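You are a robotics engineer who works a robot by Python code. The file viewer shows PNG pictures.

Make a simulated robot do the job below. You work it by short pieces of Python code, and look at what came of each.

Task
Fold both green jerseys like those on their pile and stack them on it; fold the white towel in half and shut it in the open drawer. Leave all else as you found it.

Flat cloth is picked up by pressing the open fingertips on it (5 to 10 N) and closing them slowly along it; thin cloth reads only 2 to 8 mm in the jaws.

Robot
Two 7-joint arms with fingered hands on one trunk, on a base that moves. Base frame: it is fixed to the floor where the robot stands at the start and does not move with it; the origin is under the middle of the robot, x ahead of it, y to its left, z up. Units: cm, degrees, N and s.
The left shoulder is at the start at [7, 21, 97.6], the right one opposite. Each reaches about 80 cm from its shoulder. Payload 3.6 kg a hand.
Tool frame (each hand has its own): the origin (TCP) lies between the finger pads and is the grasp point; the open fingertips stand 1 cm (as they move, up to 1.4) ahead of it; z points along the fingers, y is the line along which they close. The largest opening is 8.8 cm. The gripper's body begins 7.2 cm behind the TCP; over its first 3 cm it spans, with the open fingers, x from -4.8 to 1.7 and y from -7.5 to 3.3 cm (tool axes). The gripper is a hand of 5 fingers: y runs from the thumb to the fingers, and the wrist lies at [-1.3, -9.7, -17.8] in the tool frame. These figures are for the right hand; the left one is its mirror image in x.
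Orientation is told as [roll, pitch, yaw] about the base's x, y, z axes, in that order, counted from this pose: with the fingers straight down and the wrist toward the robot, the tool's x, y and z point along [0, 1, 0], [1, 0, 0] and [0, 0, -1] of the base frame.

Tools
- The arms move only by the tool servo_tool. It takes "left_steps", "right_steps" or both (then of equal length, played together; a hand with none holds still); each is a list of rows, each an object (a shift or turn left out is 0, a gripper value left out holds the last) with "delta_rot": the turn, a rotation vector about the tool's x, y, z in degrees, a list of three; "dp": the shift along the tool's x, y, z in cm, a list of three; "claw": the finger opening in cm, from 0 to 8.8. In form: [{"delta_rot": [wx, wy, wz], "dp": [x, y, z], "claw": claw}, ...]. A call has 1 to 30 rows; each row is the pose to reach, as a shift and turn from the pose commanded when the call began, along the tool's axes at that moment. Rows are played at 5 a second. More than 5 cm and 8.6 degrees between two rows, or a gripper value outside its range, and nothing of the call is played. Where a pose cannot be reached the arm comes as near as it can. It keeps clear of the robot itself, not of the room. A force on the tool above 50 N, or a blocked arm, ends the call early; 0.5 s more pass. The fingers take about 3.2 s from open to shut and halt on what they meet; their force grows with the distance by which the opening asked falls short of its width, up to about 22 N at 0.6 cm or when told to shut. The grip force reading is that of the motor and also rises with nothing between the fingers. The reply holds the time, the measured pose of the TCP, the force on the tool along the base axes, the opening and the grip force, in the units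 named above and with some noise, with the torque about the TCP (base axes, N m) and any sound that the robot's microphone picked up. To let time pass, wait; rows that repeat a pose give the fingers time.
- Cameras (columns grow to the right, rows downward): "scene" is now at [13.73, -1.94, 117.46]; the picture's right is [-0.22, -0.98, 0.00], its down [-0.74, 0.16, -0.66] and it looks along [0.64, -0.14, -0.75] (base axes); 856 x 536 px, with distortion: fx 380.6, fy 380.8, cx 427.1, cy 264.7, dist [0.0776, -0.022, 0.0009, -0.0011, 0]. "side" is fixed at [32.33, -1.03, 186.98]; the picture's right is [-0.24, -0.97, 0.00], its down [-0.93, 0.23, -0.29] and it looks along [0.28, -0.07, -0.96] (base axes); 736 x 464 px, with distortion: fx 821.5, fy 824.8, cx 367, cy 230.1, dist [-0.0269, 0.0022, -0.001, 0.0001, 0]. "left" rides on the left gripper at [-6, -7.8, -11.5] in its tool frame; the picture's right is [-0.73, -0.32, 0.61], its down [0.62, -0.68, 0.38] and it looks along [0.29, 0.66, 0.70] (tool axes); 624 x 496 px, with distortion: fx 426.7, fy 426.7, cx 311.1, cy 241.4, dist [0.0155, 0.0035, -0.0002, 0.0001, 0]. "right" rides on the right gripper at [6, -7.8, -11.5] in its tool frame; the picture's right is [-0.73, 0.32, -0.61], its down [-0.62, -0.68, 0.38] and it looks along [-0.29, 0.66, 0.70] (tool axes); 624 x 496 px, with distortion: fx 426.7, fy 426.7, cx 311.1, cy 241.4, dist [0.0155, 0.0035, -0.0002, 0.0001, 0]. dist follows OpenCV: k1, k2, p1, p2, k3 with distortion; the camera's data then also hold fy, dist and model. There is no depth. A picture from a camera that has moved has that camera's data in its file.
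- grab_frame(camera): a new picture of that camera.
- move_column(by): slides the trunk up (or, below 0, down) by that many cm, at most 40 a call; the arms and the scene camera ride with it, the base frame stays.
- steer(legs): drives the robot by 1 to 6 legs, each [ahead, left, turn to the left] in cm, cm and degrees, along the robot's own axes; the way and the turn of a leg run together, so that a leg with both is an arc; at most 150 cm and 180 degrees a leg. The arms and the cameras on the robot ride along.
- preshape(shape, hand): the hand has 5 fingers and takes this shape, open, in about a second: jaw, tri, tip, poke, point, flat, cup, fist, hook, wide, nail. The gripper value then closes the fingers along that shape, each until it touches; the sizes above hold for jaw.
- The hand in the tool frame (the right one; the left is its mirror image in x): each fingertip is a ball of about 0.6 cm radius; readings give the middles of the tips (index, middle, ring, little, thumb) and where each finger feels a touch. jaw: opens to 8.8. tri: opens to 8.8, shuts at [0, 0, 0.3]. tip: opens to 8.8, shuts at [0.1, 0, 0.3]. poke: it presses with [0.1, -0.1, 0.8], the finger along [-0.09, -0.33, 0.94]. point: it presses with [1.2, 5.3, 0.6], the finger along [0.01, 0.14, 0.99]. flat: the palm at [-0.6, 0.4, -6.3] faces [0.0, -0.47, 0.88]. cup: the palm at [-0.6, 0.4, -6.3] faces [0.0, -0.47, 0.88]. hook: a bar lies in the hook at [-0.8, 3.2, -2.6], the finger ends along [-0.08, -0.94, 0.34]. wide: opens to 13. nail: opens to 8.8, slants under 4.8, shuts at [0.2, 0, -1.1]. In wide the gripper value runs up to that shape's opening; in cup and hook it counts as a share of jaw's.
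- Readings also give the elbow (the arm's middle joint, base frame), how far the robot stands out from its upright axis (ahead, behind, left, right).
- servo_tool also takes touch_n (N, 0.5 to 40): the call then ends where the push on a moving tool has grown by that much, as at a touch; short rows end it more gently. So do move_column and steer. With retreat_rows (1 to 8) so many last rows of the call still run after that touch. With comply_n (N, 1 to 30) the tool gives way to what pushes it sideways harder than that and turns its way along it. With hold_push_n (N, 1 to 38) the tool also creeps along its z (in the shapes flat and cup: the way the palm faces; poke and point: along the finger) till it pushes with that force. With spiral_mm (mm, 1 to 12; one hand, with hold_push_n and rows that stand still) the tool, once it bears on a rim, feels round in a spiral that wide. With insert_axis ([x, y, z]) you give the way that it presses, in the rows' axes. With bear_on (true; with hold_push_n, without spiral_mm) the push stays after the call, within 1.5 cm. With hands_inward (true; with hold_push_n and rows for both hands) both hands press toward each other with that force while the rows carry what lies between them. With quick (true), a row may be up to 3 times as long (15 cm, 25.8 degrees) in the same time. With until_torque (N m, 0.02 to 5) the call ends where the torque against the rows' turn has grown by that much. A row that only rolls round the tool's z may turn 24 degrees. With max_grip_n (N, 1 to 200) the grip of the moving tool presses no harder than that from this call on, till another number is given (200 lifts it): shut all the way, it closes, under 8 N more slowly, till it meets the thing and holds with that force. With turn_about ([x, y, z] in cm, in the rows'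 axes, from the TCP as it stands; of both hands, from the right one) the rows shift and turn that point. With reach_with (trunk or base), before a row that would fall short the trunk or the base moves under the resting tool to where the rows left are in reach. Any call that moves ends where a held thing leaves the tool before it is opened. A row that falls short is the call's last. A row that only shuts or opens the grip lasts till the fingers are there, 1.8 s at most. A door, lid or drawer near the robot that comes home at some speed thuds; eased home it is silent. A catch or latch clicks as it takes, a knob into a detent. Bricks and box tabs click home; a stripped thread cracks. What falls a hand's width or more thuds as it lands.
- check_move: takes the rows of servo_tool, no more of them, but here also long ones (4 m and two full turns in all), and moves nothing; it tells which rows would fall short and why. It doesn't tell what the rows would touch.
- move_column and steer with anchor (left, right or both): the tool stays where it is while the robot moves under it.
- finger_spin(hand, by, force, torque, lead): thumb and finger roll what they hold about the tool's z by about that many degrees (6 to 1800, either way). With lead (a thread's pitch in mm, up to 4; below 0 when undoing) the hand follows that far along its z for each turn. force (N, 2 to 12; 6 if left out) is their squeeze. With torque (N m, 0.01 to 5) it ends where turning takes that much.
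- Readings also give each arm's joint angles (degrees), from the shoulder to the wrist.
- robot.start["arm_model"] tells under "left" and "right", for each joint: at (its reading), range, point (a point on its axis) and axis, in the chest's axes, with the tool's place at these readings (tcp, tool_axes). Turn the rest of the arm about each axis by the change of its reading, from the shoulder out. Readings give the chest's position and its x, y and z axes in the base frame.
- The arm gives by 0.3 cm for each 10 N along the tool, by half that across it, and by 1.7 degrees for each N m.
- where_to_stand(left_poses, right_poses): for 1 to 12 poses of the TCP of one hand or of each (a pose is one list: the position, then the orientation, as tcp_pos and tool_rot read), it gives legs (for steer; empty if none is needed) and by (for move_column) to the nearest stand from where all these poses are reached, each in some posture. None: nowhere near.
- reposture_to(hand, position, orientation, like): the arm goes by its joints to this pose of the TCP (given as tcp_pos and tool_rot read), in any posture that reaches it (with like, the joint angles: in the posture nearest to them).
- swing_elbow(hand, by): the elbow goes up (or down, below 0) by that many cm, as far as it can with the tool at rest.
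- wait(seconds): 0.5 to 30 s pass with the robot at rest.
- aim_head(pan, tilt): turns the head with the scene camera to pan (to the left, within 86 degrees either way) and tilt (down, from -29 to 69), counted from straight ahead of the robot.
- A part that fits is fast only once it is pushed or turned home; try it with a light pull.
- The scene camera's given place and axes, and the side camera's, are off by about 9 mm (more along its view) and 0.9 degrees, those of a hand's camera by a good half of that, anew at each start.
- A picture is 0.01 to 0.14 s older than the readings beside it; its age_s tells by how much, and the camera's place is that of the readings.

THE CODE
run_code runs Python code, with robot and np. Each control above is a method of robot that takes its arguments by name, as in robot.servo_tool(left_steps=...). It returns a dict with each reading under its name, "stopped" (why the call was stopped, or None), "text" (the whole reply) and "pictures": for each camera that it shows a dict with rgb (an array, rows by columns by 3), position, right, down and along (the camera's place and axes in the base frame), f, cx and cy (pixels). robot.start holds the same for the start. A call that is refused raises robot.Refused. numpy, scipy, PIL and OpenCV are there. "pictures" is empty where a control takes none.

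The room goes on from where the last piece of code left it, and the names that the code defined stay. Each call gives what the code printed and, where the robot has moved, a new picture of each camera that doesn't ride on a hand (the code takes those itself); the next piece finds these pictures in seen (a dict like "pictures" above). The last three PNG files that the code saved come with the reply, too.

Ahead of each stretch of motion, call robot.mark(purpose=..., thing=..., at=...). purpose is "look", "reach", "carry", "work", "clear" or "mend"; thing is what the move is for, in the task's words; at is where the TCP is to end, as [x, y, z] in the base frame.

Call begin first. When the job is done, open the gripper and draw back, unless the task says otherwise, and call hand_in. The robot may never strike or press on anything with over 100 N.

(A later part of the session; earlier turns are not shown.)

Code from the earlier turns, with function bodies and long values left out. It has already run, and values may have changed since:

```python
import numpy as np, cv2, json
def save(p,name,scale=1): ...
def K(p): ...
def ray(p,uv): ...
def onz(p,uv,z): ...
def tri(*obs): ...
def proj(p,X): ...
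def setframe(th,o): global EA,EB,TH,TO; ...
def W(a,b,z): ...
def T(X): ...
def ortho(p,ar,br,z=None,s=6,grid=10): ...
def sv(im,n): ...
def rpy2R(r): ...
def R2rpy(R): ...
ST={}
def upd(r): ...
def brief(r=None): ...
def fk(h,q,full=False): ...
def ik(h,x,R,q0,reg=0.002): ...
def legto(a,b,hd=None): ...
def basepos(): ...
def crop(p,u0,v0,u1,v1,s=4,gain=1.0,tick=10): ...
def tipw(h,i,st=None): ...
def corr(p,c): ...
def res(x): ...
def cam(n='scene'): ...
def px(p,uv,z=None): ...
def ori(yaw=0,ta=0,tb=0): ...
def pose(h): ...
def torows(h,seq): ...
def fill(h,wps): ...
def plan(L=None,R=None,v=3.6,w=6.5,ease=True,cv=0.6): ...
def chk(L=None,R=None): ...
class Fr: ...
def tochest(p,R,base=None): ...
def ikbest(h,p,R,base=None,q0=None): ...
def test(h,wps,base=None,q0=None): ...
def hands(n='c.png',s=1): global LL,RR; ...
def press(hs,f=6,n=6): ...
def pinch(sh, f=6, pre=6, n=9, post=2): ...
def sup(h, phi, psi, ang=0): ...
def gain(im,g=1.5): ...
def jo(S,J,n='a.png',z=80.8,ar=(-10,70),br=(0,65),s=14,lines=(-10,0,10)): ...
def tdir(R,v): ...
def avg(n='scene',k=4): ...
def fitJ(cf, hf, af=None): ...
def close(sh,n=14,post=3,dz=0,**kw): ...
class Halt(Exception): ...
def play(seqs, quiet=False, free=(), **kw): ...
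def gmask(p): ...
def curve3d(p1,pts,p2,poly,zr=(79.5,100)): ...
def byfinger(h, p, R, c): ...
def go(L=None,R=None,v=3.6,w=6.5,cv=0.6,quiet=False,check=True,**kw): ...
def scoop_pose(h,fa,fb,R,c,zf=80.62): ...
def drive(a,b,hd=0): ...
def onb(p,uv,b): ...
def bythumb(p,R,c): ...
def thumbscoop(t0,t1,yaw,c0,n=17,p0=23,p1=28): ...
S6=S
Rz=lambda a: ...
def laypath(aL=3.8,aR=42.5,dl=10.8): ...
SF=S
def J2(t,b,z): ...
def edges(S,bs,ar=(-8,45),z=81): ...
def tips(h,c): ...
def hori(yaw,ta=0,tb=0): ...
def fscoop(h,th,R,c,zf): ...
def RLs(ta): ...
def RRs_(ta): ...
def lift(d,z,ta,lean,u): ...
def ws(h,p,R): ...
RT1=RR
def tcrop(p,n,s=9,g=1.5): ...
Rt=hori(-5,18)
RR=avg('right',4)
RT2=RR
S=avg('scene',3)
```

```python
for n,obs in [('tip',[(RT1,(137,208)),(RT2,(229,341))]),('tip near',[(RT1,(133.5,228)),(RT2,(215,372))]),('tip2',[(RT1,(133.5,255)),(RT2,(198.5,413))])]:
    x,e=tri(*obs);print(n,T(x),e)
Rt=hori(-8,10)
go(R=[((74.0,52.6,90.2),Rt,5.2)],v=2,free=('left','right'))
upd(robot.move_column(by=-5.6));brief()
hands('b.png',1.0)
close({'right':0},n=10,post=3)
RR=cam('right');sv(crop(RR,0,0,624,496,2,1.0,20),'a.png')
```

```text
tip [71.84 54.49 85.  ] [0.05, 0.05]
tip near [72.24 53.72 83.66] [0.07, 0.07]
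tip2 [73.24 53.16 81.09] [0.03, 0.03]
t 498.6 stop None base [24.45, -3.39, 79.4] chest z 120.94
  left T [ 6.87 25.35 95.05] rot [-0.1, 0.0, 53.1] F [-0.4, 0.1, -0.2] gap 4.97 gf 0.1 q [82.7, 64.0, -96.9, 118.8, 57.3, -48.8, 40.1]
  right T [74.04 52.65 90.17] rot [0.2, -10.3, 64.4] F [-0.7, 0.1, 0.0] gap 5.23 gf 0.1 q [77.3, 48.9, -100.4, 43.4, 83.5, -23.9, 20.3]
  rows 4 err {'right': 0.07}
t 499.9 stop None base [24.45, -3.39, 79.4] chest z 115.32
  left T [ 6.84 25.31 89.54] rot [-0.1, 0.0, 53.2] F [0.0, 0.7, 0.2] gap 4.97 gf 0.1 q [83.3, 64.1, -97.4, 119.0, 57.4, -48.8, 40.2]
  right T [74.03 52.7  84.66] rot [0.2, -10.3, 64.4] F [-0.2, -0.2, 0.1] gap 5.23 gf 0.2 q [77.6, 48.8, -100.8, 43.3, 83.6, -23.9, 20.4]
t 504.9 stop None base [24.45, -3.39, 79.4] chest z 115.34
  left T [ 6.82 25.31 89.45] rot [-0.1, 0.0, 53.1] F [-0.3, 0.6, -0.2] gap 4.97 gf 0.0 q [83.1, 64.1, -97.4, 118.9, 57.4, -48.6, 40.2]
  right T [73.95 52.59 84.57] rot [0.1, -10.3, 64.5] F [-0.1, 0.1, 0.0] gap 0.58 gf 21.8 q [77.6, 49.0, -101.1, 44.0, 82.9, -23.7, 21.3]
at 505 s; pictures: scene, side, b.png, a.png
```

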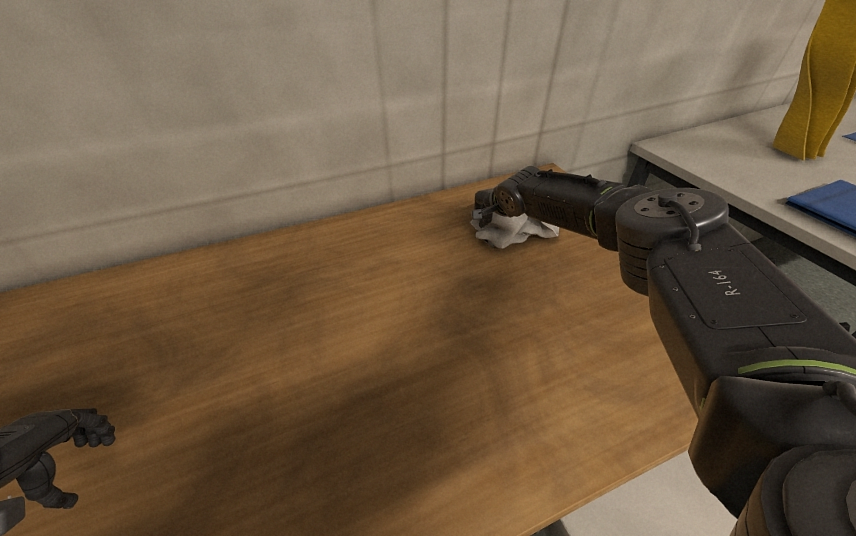

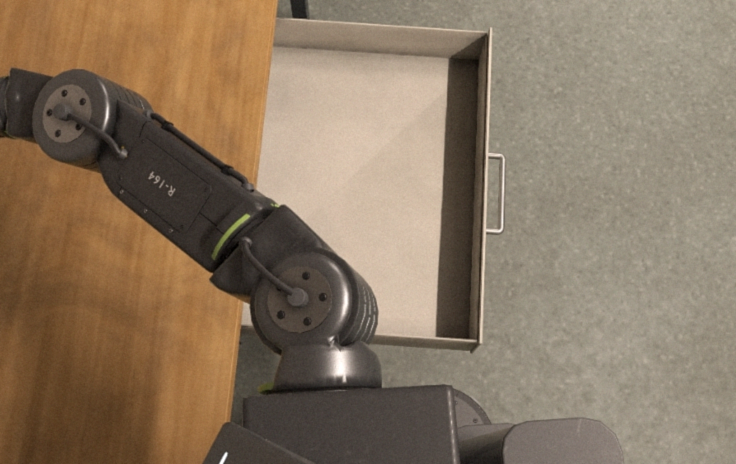

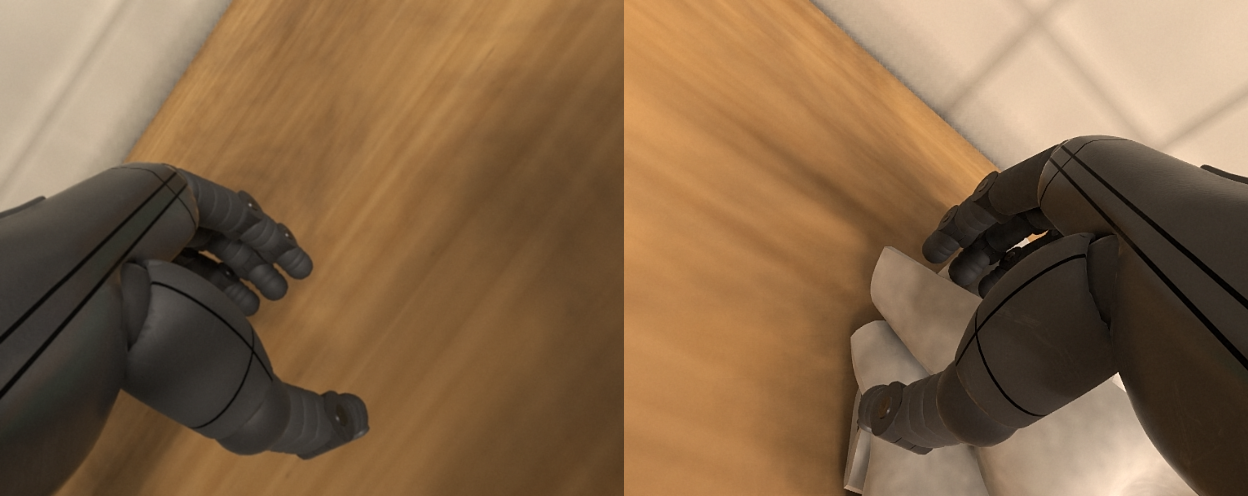

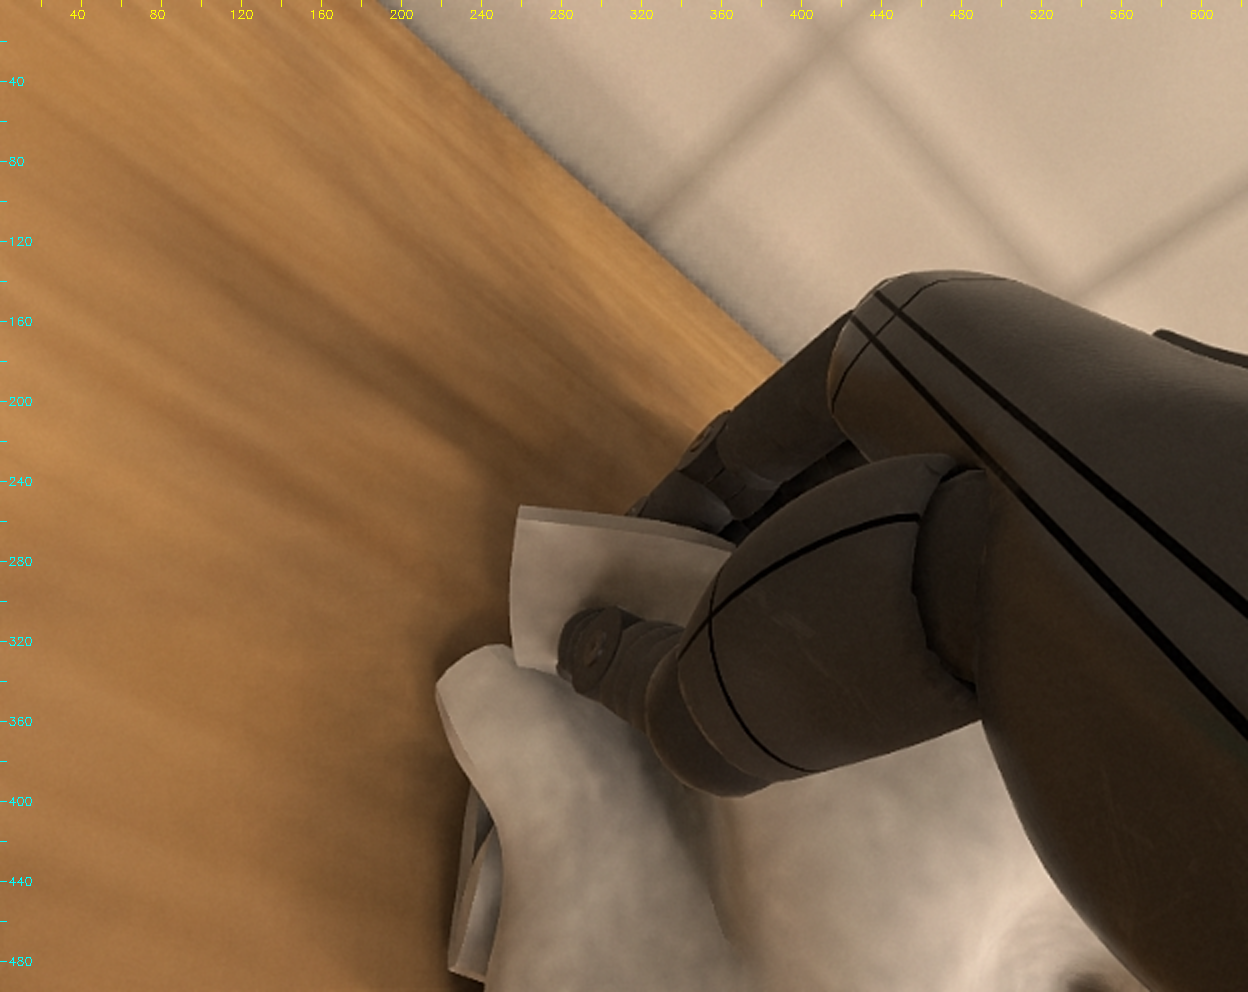

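```python
robot.mark(purpose="work",thing="white towel",at=W(40,32,141).tolist())
upd(robot.move_column(by=12));assert ST['right_gripper_force']>10
go(R=[((69,47,108),hori(-3,20),0),((56,38,128),hori(8,42),0),((40,32,141),hori(17,58),0)],v=3.4)
upd(robot.aim_head(pan=-10,tilt=30));upd(robot.wait(seconds=1.2));brief()
S=avg('scene',4);sv(crop(S,300,90,560,500,3,1.4,20),'a.png');hands('c.png',1.3)
```

```text
t 512.1 stop None base [24.45, -3.39, 79.4] chest z 127.42
  left T [  6.8   25.33 101.4 ] rot [-0.1, 0.0, 53.1] F [-0.3, -0.6, -0.5] gap 4.97 gf 0.1 q [82.7, 64.0, -97.2, 118.7, 57.2, -48.6, 40.2]
  right T [ 40.03  31.99 141.08] rot [-0.1, -57.9, 89.7] F [0.4, -0.1, -1.0] gap 0.53 gf 22.2 q [110.7, 58.5, -78.8, 132.5, 27.9, -67.6, 77.8]
  rows 20 err {'right': 0.09}
t 514.7 stop None base [24.45, -3.39, 79.4] chest z 127.42
  left T [  6.8   25.33 101.4 ] rot [-0.1, 0.0, 53.1] F [-0.6, 0.2, -0.8] gap 4.97 gf 0.0 q [82.7, 64.0, -97.2, 118.7, 57.2, -48.6, 40.2]
  right T [ 40.05  31.93 141.09] rot [-0.1, -57.9, 89.7] F [0.0, 0.1, -1.0] gap 0.53 gf 22.1 q [110.7, 58.6, -78.8, 132.6, 28.0, -67.6, 77.8]
at 516 s; pictures: scene, side, a.png, c.png
```

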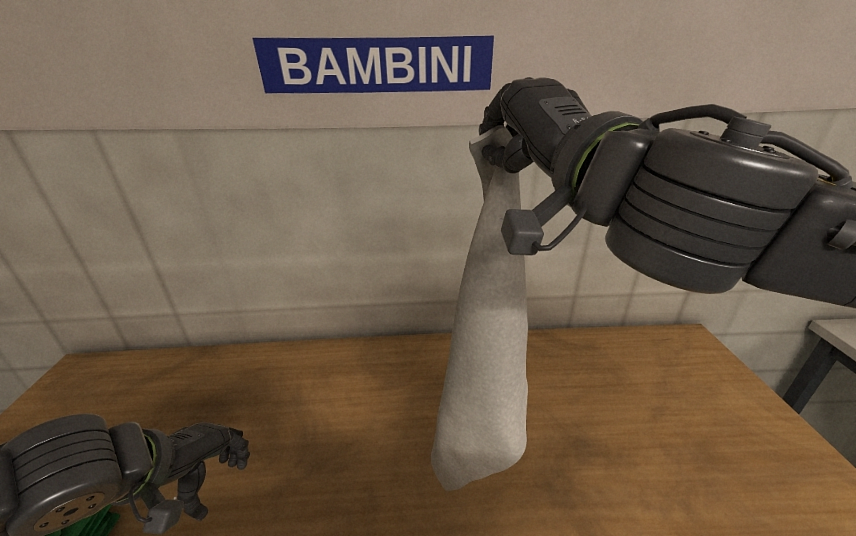

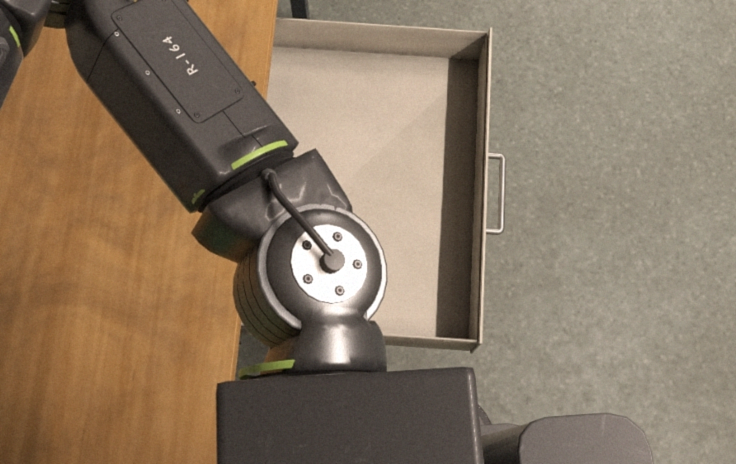

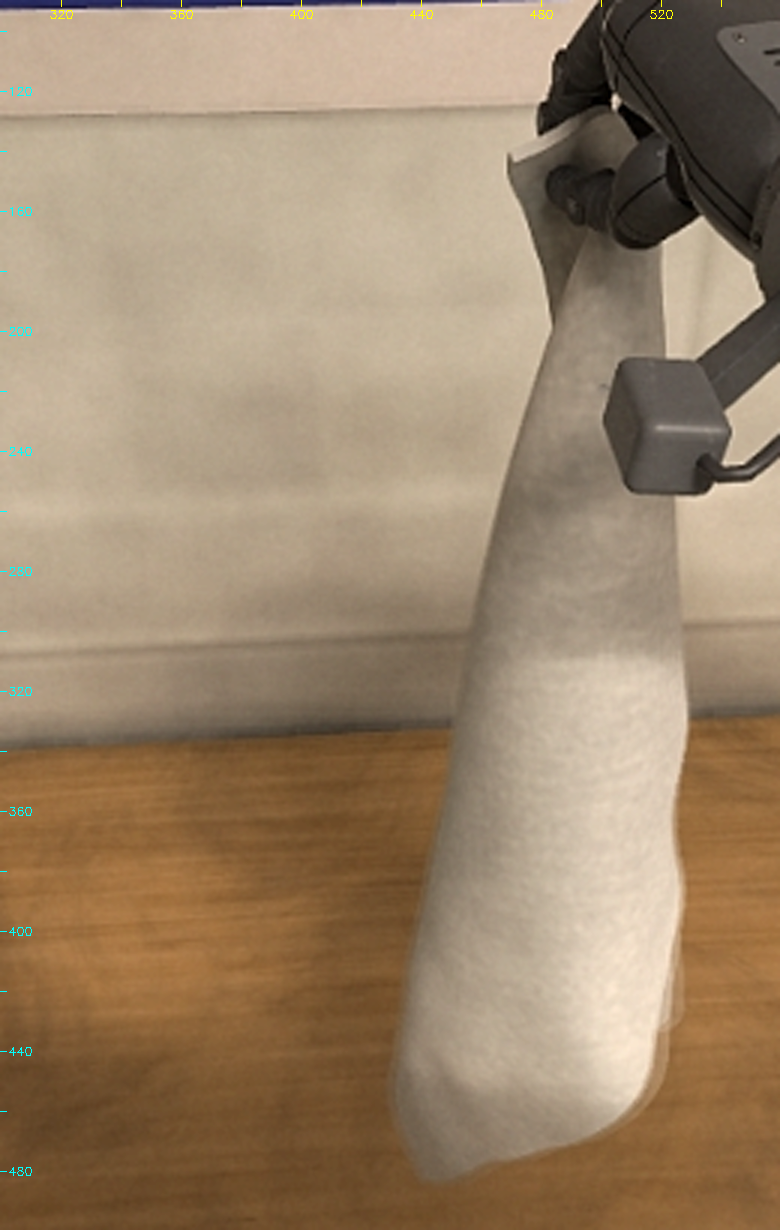

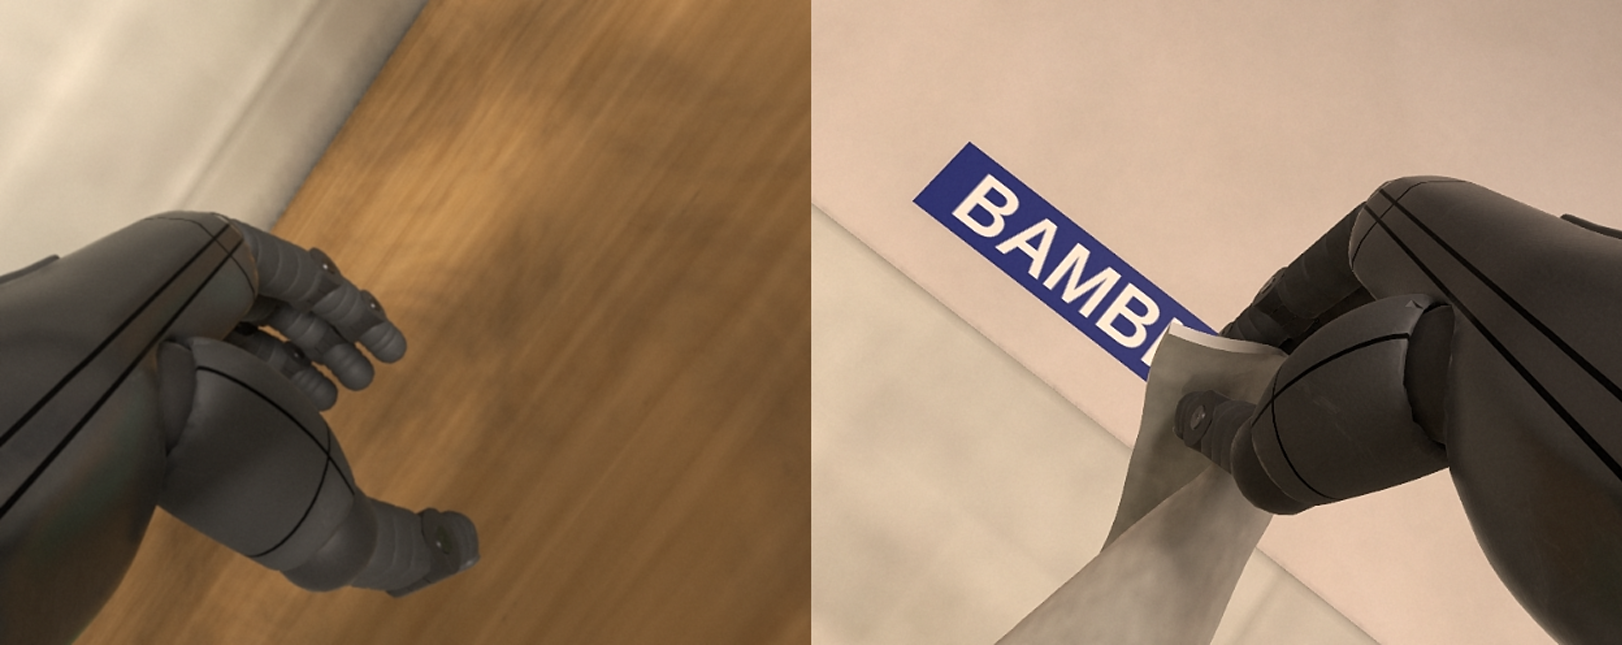

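```python
for b in (26,30,34): print(b,[np.round(onb(S,uv,b),1).tolist() for uv in [(445,483),(515,458),(527,320),(432,450)]])
Rr1=hori(100,45)
test('right',[((39,33,141),hori(55,52)),((38,34,141),Rr1)],q0=ST['right_joint angles'])
RL=ori(0,0,-88)
test('left',[((14,27,108),ori(-12,0,-45)),((18,28,114),ori(0,0,-80))],q0=ST['left_joint angles'])
robot.mark(purpose="reach",thing="second corner of the white towel",at=W(35,33,113).tolist())
go(L=[((12,26,107),ori(-14,0,-40),5.5),((16,26,114),ori(0,0,-80),6)],R=[((39,33,141),hori(55,52),0),((38,34,141),Rr1,0)],v=3,w=5)
upd(robot.wait(seconds=2.0))
S=avg('scene',2);sv(crop(S,350,90,610,500,3,1.4,20),'a.png');hands('c.png',1.3)
```

```text
26 [[35.4, 26.0, 96.4], [44.9, 26.0, 101.1], [44.0, 26.0, 124.7], [33.6, 26.0, 103.8]]
30 [[35.8, 30.0, 89.5], [46.6, 30.0, 94.8], [45.5, 30.0, 121.5], [33.8, 30.0, 97.9]]
34 [[36.2, 34.0, 82.7], [48.2, 34.0, 88.6], [47.1, 34.0, 118.2], [34.0, 34.0, 92.0]]
right [ 39  33 141] [ 86.  60. -52. 111.  92. -34.   8.] err 0.0 0.0 margin 33
right [ 38  34 141] [ 96.  38. -59.  62. 150. -79. -55.] err 0.0 0.0 margin 2
left [ 14  27 108] [ 66.  65. -78. 113.  93. -24.  33.] err 0.0 0.0 margin 31
left [ 18  28 114] [ 36.  54. -43. 111. 109. -24.  38.] err 0.0 0.0 margin 33
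t 521.2 stop None base [24.45, -3.39, 79.4] chest z 127.35
  left T [ 15.92  26.06 114.02] rot [-79.8, 0.0, 72.4] F [-2.0, 0.6, -0.3] gap 6.0 gf 0.1 q [49.6, 66.2, -63.2, 114.5, 143.6, -15.1, 10.1]
  right T [ 38.05  33.99 141.02] rot [0.2, -45.4, 172.3] F [-1.3, 1.0, -1.9] gap 0.53 gf 21.9 q [94.2, 37.6, -55.1, 62.8, 147.2, -79.6, -52.7]
  rows 20 err {'left': 0.1, 'right': 0.05}
at 525 s; pictures: scene, side, a.png, c.png
```

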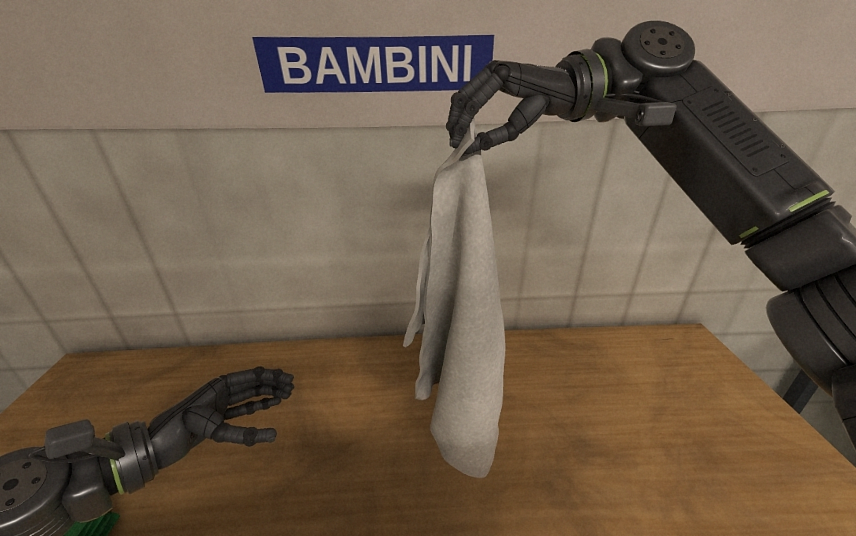

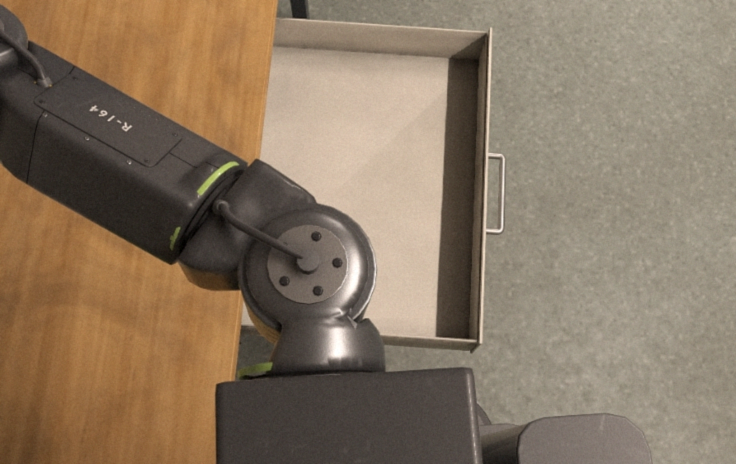

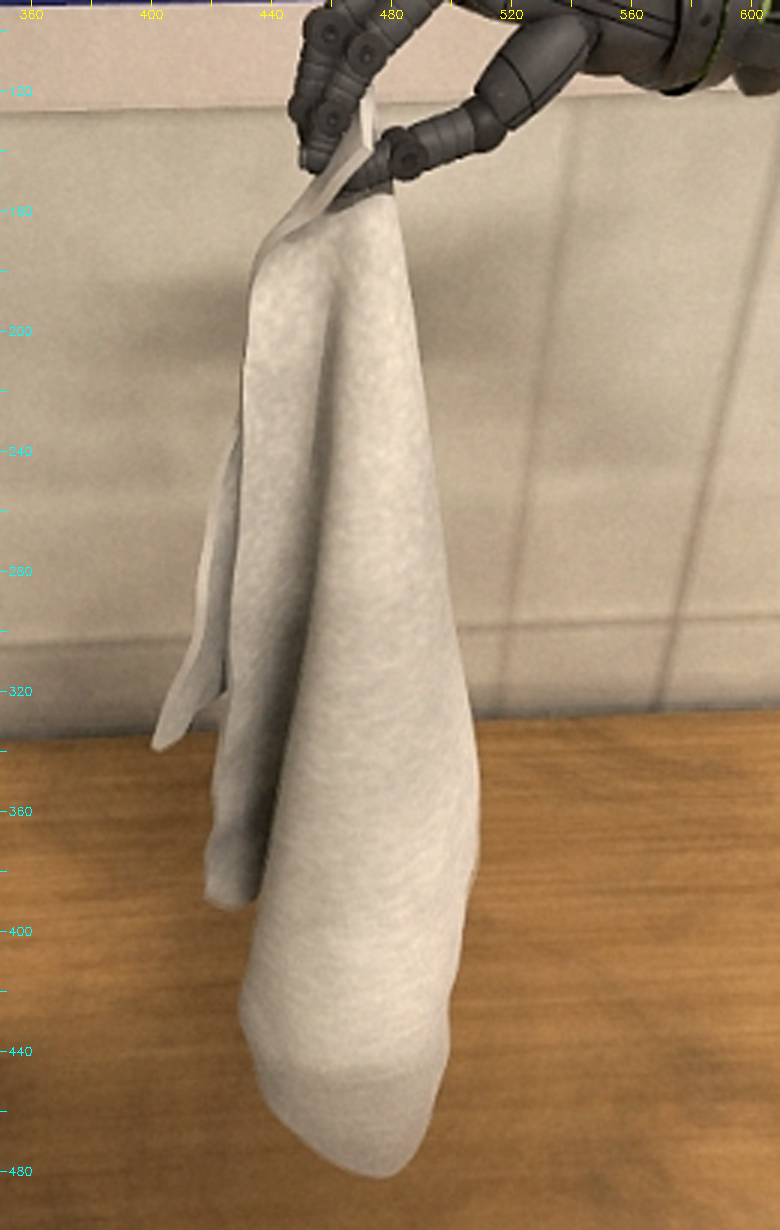

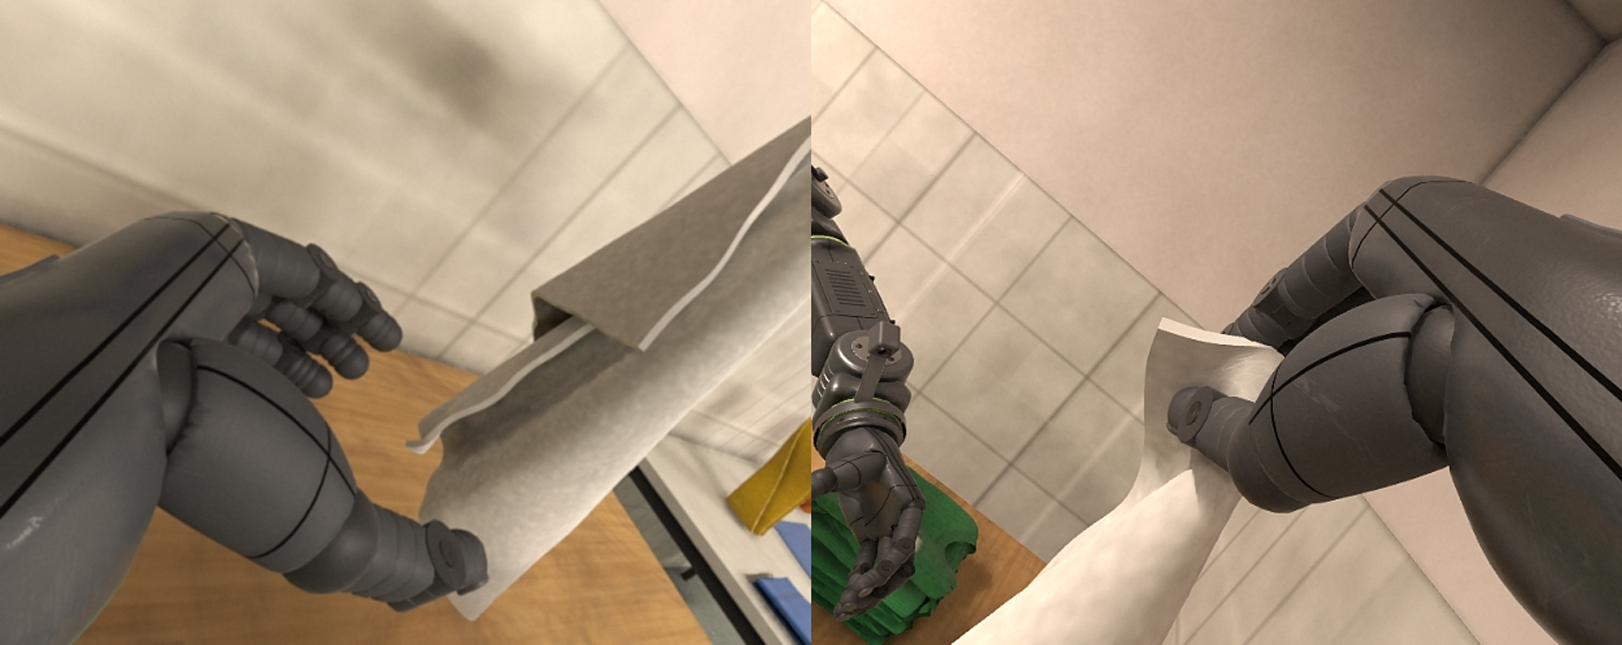

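```python
S=cam('scene');LL=cam('left')
sv(crop(S,385,220,465,420,6,1.4,10),'a.png');sv(crop(LL,290,70,624,496,3,1.2,20),'b.png')
g=pose('right')[0]
for n,a,b in [('short corner',(402,339.5),(493,268.5)),('long corner',(419,389),(314,342)),('bottom',(475,482),(362,477))]:
    x,e=tri((S,a),(LL,b));print(n,T(x),e,np.linalg.norm(T(x)-g))
```

```text
short corner [ 30.41  30.91 117.77] [0.58, 0.58] 24.672574267769033
long corner [ 32.27  37.52 101.3 ] [0.64, 0.64] 40.30108028884422
bottom [40.03 27.68 93.8 ] [0.29, 0.29] 47.686205505912376
at 526 s; pictures: a.png, b.png
```

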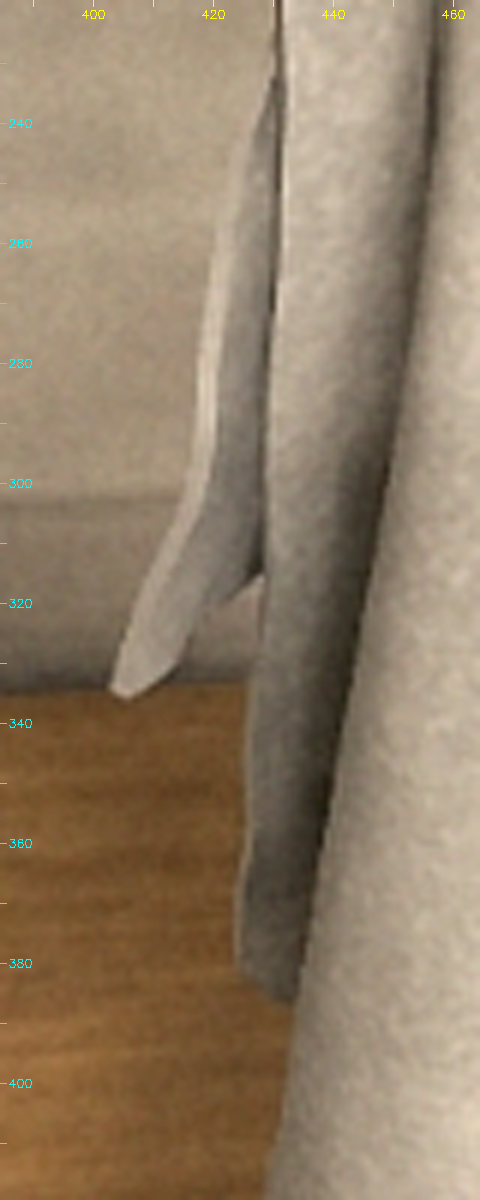

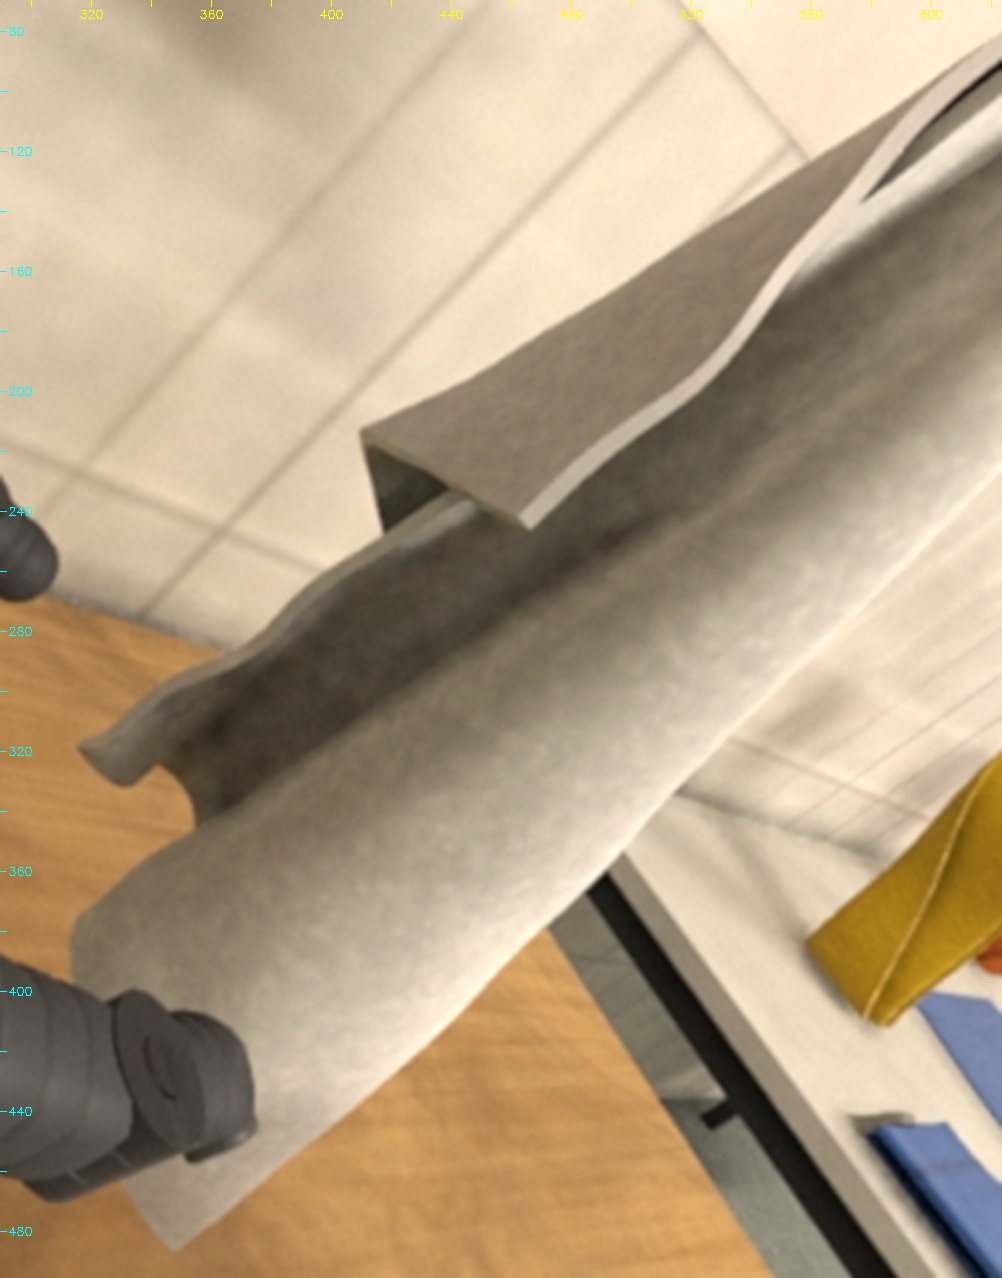

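```python
upd(robot.wait(seconds=4))
P=[]
for i in range(4): P.append((cam('scene'),cam('left')))
S,LL=P[-1]
sv(np.hstack([crop(p[0],385,220,465,420,4,1.4,10) for p in P]),'a.png');sv(np.hstack([crop(p[1],390,170,540,300,3,1.2,10) for p in P]),'b.png');sv(crop(LL,290,70,624,496,2,1.2,20),'c.png')
```

```text
at 531 s; pictures: scene, side, a.png, b.png, c.png
```

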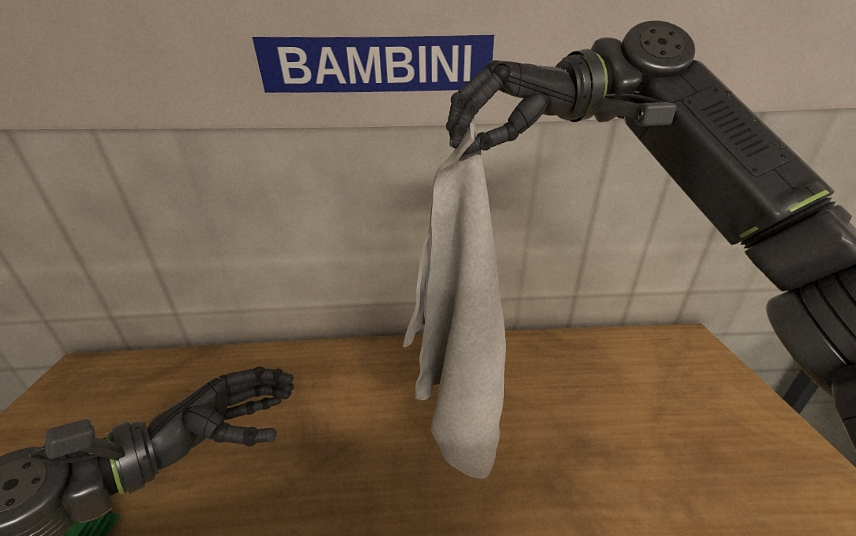

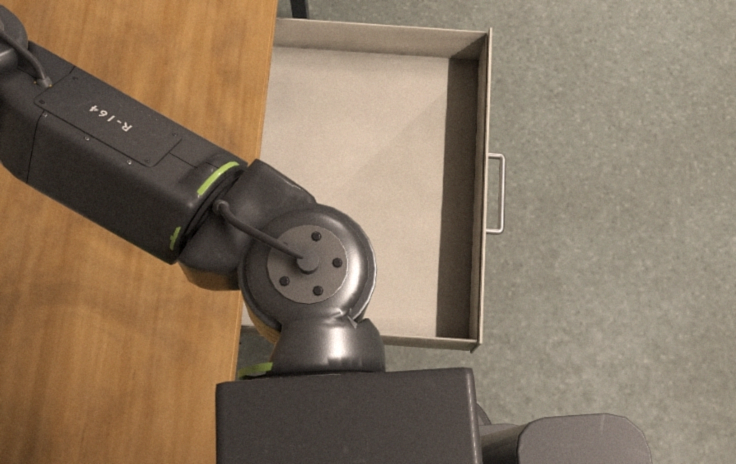

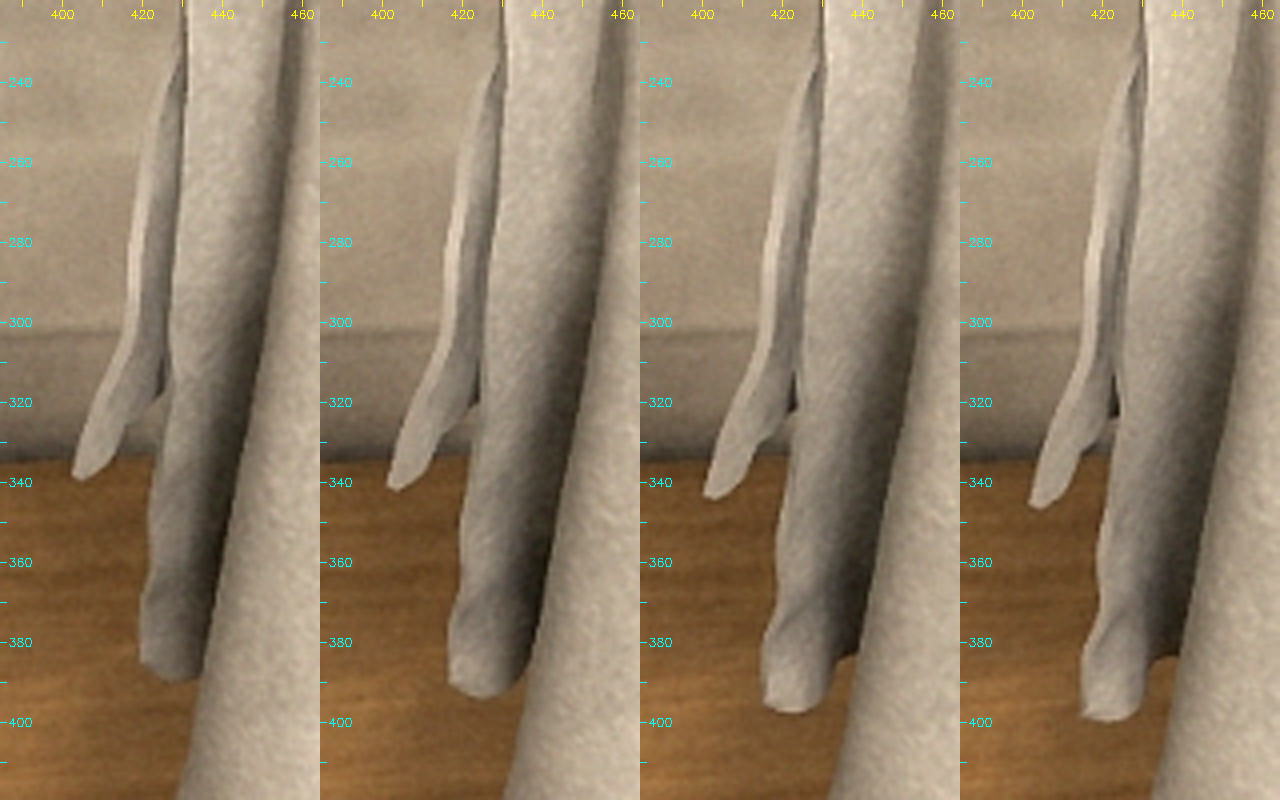

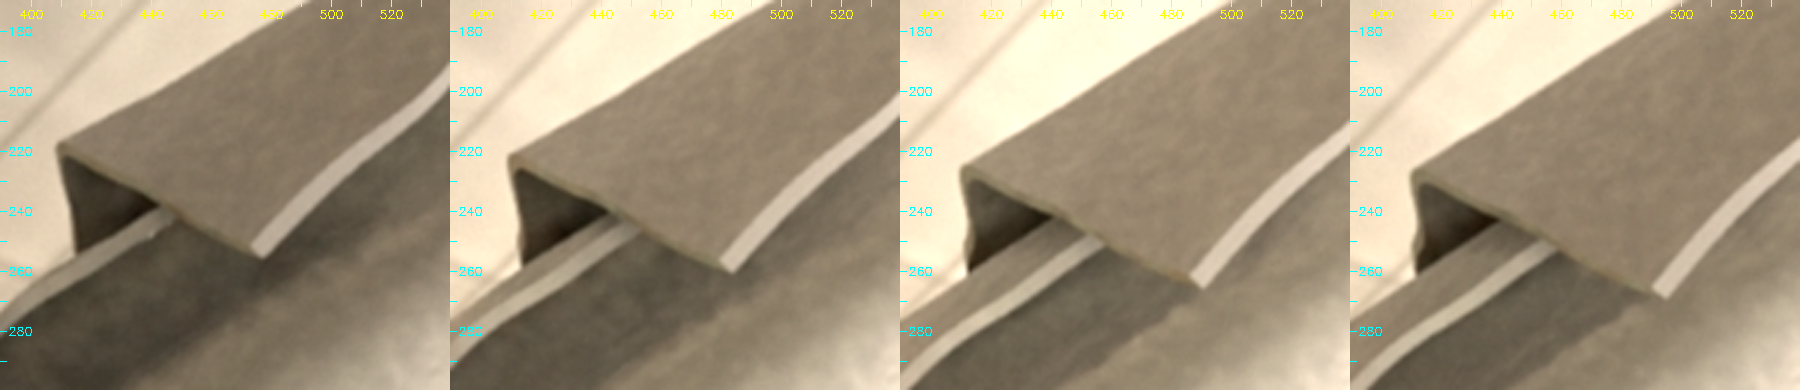

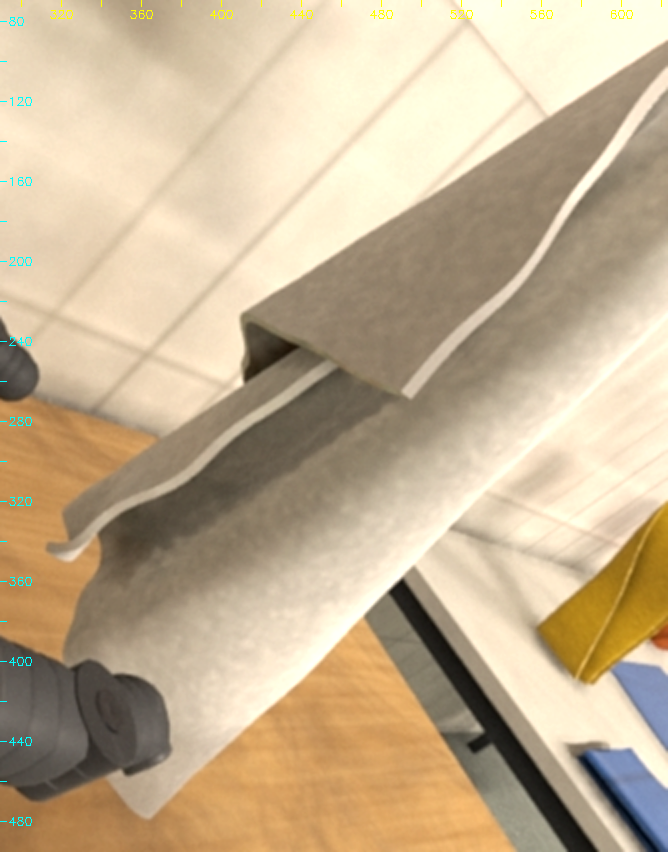

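```python
for n,i,a,b in [('corner',3,(403.5,346),(493,268)),('corner',0,(404,338.5),(476,254)),('corner',1,(403,341),(482,259)),('long corner',3,(416,398.5),(314,343)),('bottom',3,(481,478),(363,478))]:
    x,e=tri((P[i][0],a),(P[i][1],b));print(n,T(x),e,round(np.linalg.norm(T(x)-g),1))
_=curve3d(P[3][0],[(404,341),(408,327),(413,315),(417,300),(417.5,280),(421,258),(427,238)],P[3][1],[(493,267),(515,242),(545,217),(570,180),(600,135),(623,105)],zr=(110,140))
_=curve3d(P[3][0],[(410,340),(414,332),(420,326)],P[3][1],[(493,268),(450,247),(412,228)],zr=(110,140))
_=curve3d(P[3][0],[(416,380),(420,360),(423,335),(426,290),(429,250)],P[3][1],[(322,347),(345,328),(378,312),(405,288),(430,270),(456,252)],zr=(95,140))
```

```text
corner [ 30.49  30.67 117.47] [0.15, 0.15] 25.0
corner [ 30.57  32.22 117.26] [0.21, 0.21] 25.0
corner [ 30.44  31.62 117.37] [0.21, 0.21] 25.0
long corner [ 31.73  36.59 101.25] [0.02, 0.02] 40.4
bottom [41.01 28.11 93.31] [0.05, 0.05] 48.2
(404, 341) [ 30.57  30.82 118.35] 0.4
(408, 327) [ 31.14  31.24 120.2 ] 0.5
(413, 315) [ 31.82  31.64 121.7 ] 0.6
(417, 300) [ 32.39  32.44 123.35] 0.6
(417.5, 280) [ 32.55  33.29 125.7 ] 0.6
(421, 258) [ 33.08  34.26 128.2 ] 0.5
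(427, 238) [ 33.93  36.06 129.95] 21.4
(410, 340) [ 31.28  33.33 116.25] 0.4
(414, 332) [ 31.85  36.32 115.05] 0.2
(420, 326) [ 32.78  38.73 114.1 ] 0.3
(416, 380) [ 31.85  34.95 107.05] 0.2
(420, 360) [ 32.55  34.94 111.  ] 0.1
(423, 335) [ 33.07  34.78 115.75] 3.0
(426, 290) [ 33.84  40.12 119.55] 80.2
(429, 250) [ 34.68  45.83 123.05] 145.7
at 531 s; pictures: none, as the robot has not moved
```

```python
def lori(phi,tb,ta=0): return Rz(phi)@ori(0,ta,0)@(ori(0,0,0).T@ori(0,0,tb))
RG=lori(62,-62);print([np.round(T(TO+RG[:,i]),2) for i in range(3)])
gp=np.array([31.4,33.6,118.5]);pre=gp-tdir(RG,[0,0,7])
qL=ST['left_joint angles'];qR=ST['right_joint angles']
spreadL=[((27,38,120),lori(25,-50)),((23,42,125),lori(-15,-32,12)),((26,46,128),lori(-52,-15,22)),((30,45,127),lori(-82,0,25))]
spreadR=[((38.5,33,139),hori(100,43)),((39,30,135),hori(99,38)),((37,26,130),hori(98,30)),((33,21.5,127),hori(97,25))]
test('left',[((22,24,119),lori(35,-70)),(pre,RG),(gp,RG)]+spreadL,q0=qL);test('right',spreadR,q0=qR)
print([round(np.linalg.norm(np.array(a[0])-b[0]),1) for a,b in zip(spreadL,spreadR)],np.linalg.norm(gp-g))
chk([((22,24,119),lori(35,-70),None),(pre,RG,None),(gp,RG,None)]+[x+(None,) for x in spreadL],[(g,pose('right')[1],None)]*3+[x+(None,) for x in spreadR])
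```

```text
[array([-0.22, -0.41, -0.88]), array([-0.88,  0.47,  0.  ]), array([ 0.41,  0.78, -0.47])]
left [ 22  24 119] [ 124.   42. -146.  143.  163.   64.   26.] err 2.1 6.4 margin 1
left [ 28.5   28.14 121.79] [ 14. -22. -36. 128. 134.  80. -93.] err 2.3 6.0 margin 1
left [ 31.4  33.6 118.5] [ 22. -22. -34. 112. 136.  80. -85.] err 1.0 2.7 margin 1
left [ 27  38 120] [  32.  -22.  -18.  108.  163.   80. -122.] err 3.1 14.4 margin 1
left [ 23  42 125] [  46.  -22.  -13.   95.  163.   80. -159.] err 5.7 38.1 margin 1
left [ 26  46 128] [  47.  -22.  -24.   93.  163.   75. -171.] err 10.2 54.8 margin 1
left [ 30  45 127] [  44.  -22.  -37.   87.  163.   56. -171.] err 15.3 64.1 margin 1
right [ 38.5  33.  139. ] [ 94.  41. -60.  68. 149. -78. -54.] err 0.0 0.0 margin 3
right [ 39  30 135] [ 89.  48. -59.  82. 146. -73. -51.] err 0.0 0.0 margin 8
right [ 37  26 130] [ 86.  53. -60.  98. 138. -67. -45.] err 0.0 0.0 margin 14
right [ 33.   21.5 127. ] [ 85.  52. -62. 111. 127. -59. -32.] err 0.0 0.0 margin 22
[np.float64(22.8), np.float64(22.4), np.float64(22.9), np.float64(23.7)] 23.494526612139225
left hand would fall short: row 1, 2, 3, 4, 7 (row 1: joint 4 at its end (1 is at the shoulder); short by 0.5 cm and 2.0 degrees; no clear posture reaches the last pose from here; it does with the base 10.0 cm ahead and 0.0 to the left; it does with the tool turned by [27.0, -4.0, 13.0] degrees about the base axes; with reach_with the robot looks for a place from which the rows are in reach)
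left fingertips at the last pose, as now bent (base frame): [[45.3, 59.8, 128.3], [45.6, 61.3, 128.3], [45.7, 62.6, 128.6], [45.6, 64.0, 129.6], [39.1, 61.4, 125.3]]
right fingertips at the last pose, as now bent (base frame): [[36.9, 37.7, 127.0], [37.4, 38.6, 127.0], [38.1, 39.9, 127.0], [38.6, 41.1, 128.0], [38.0, 37.4, 126.9]]
at 531 s; pictures: scene, side
```

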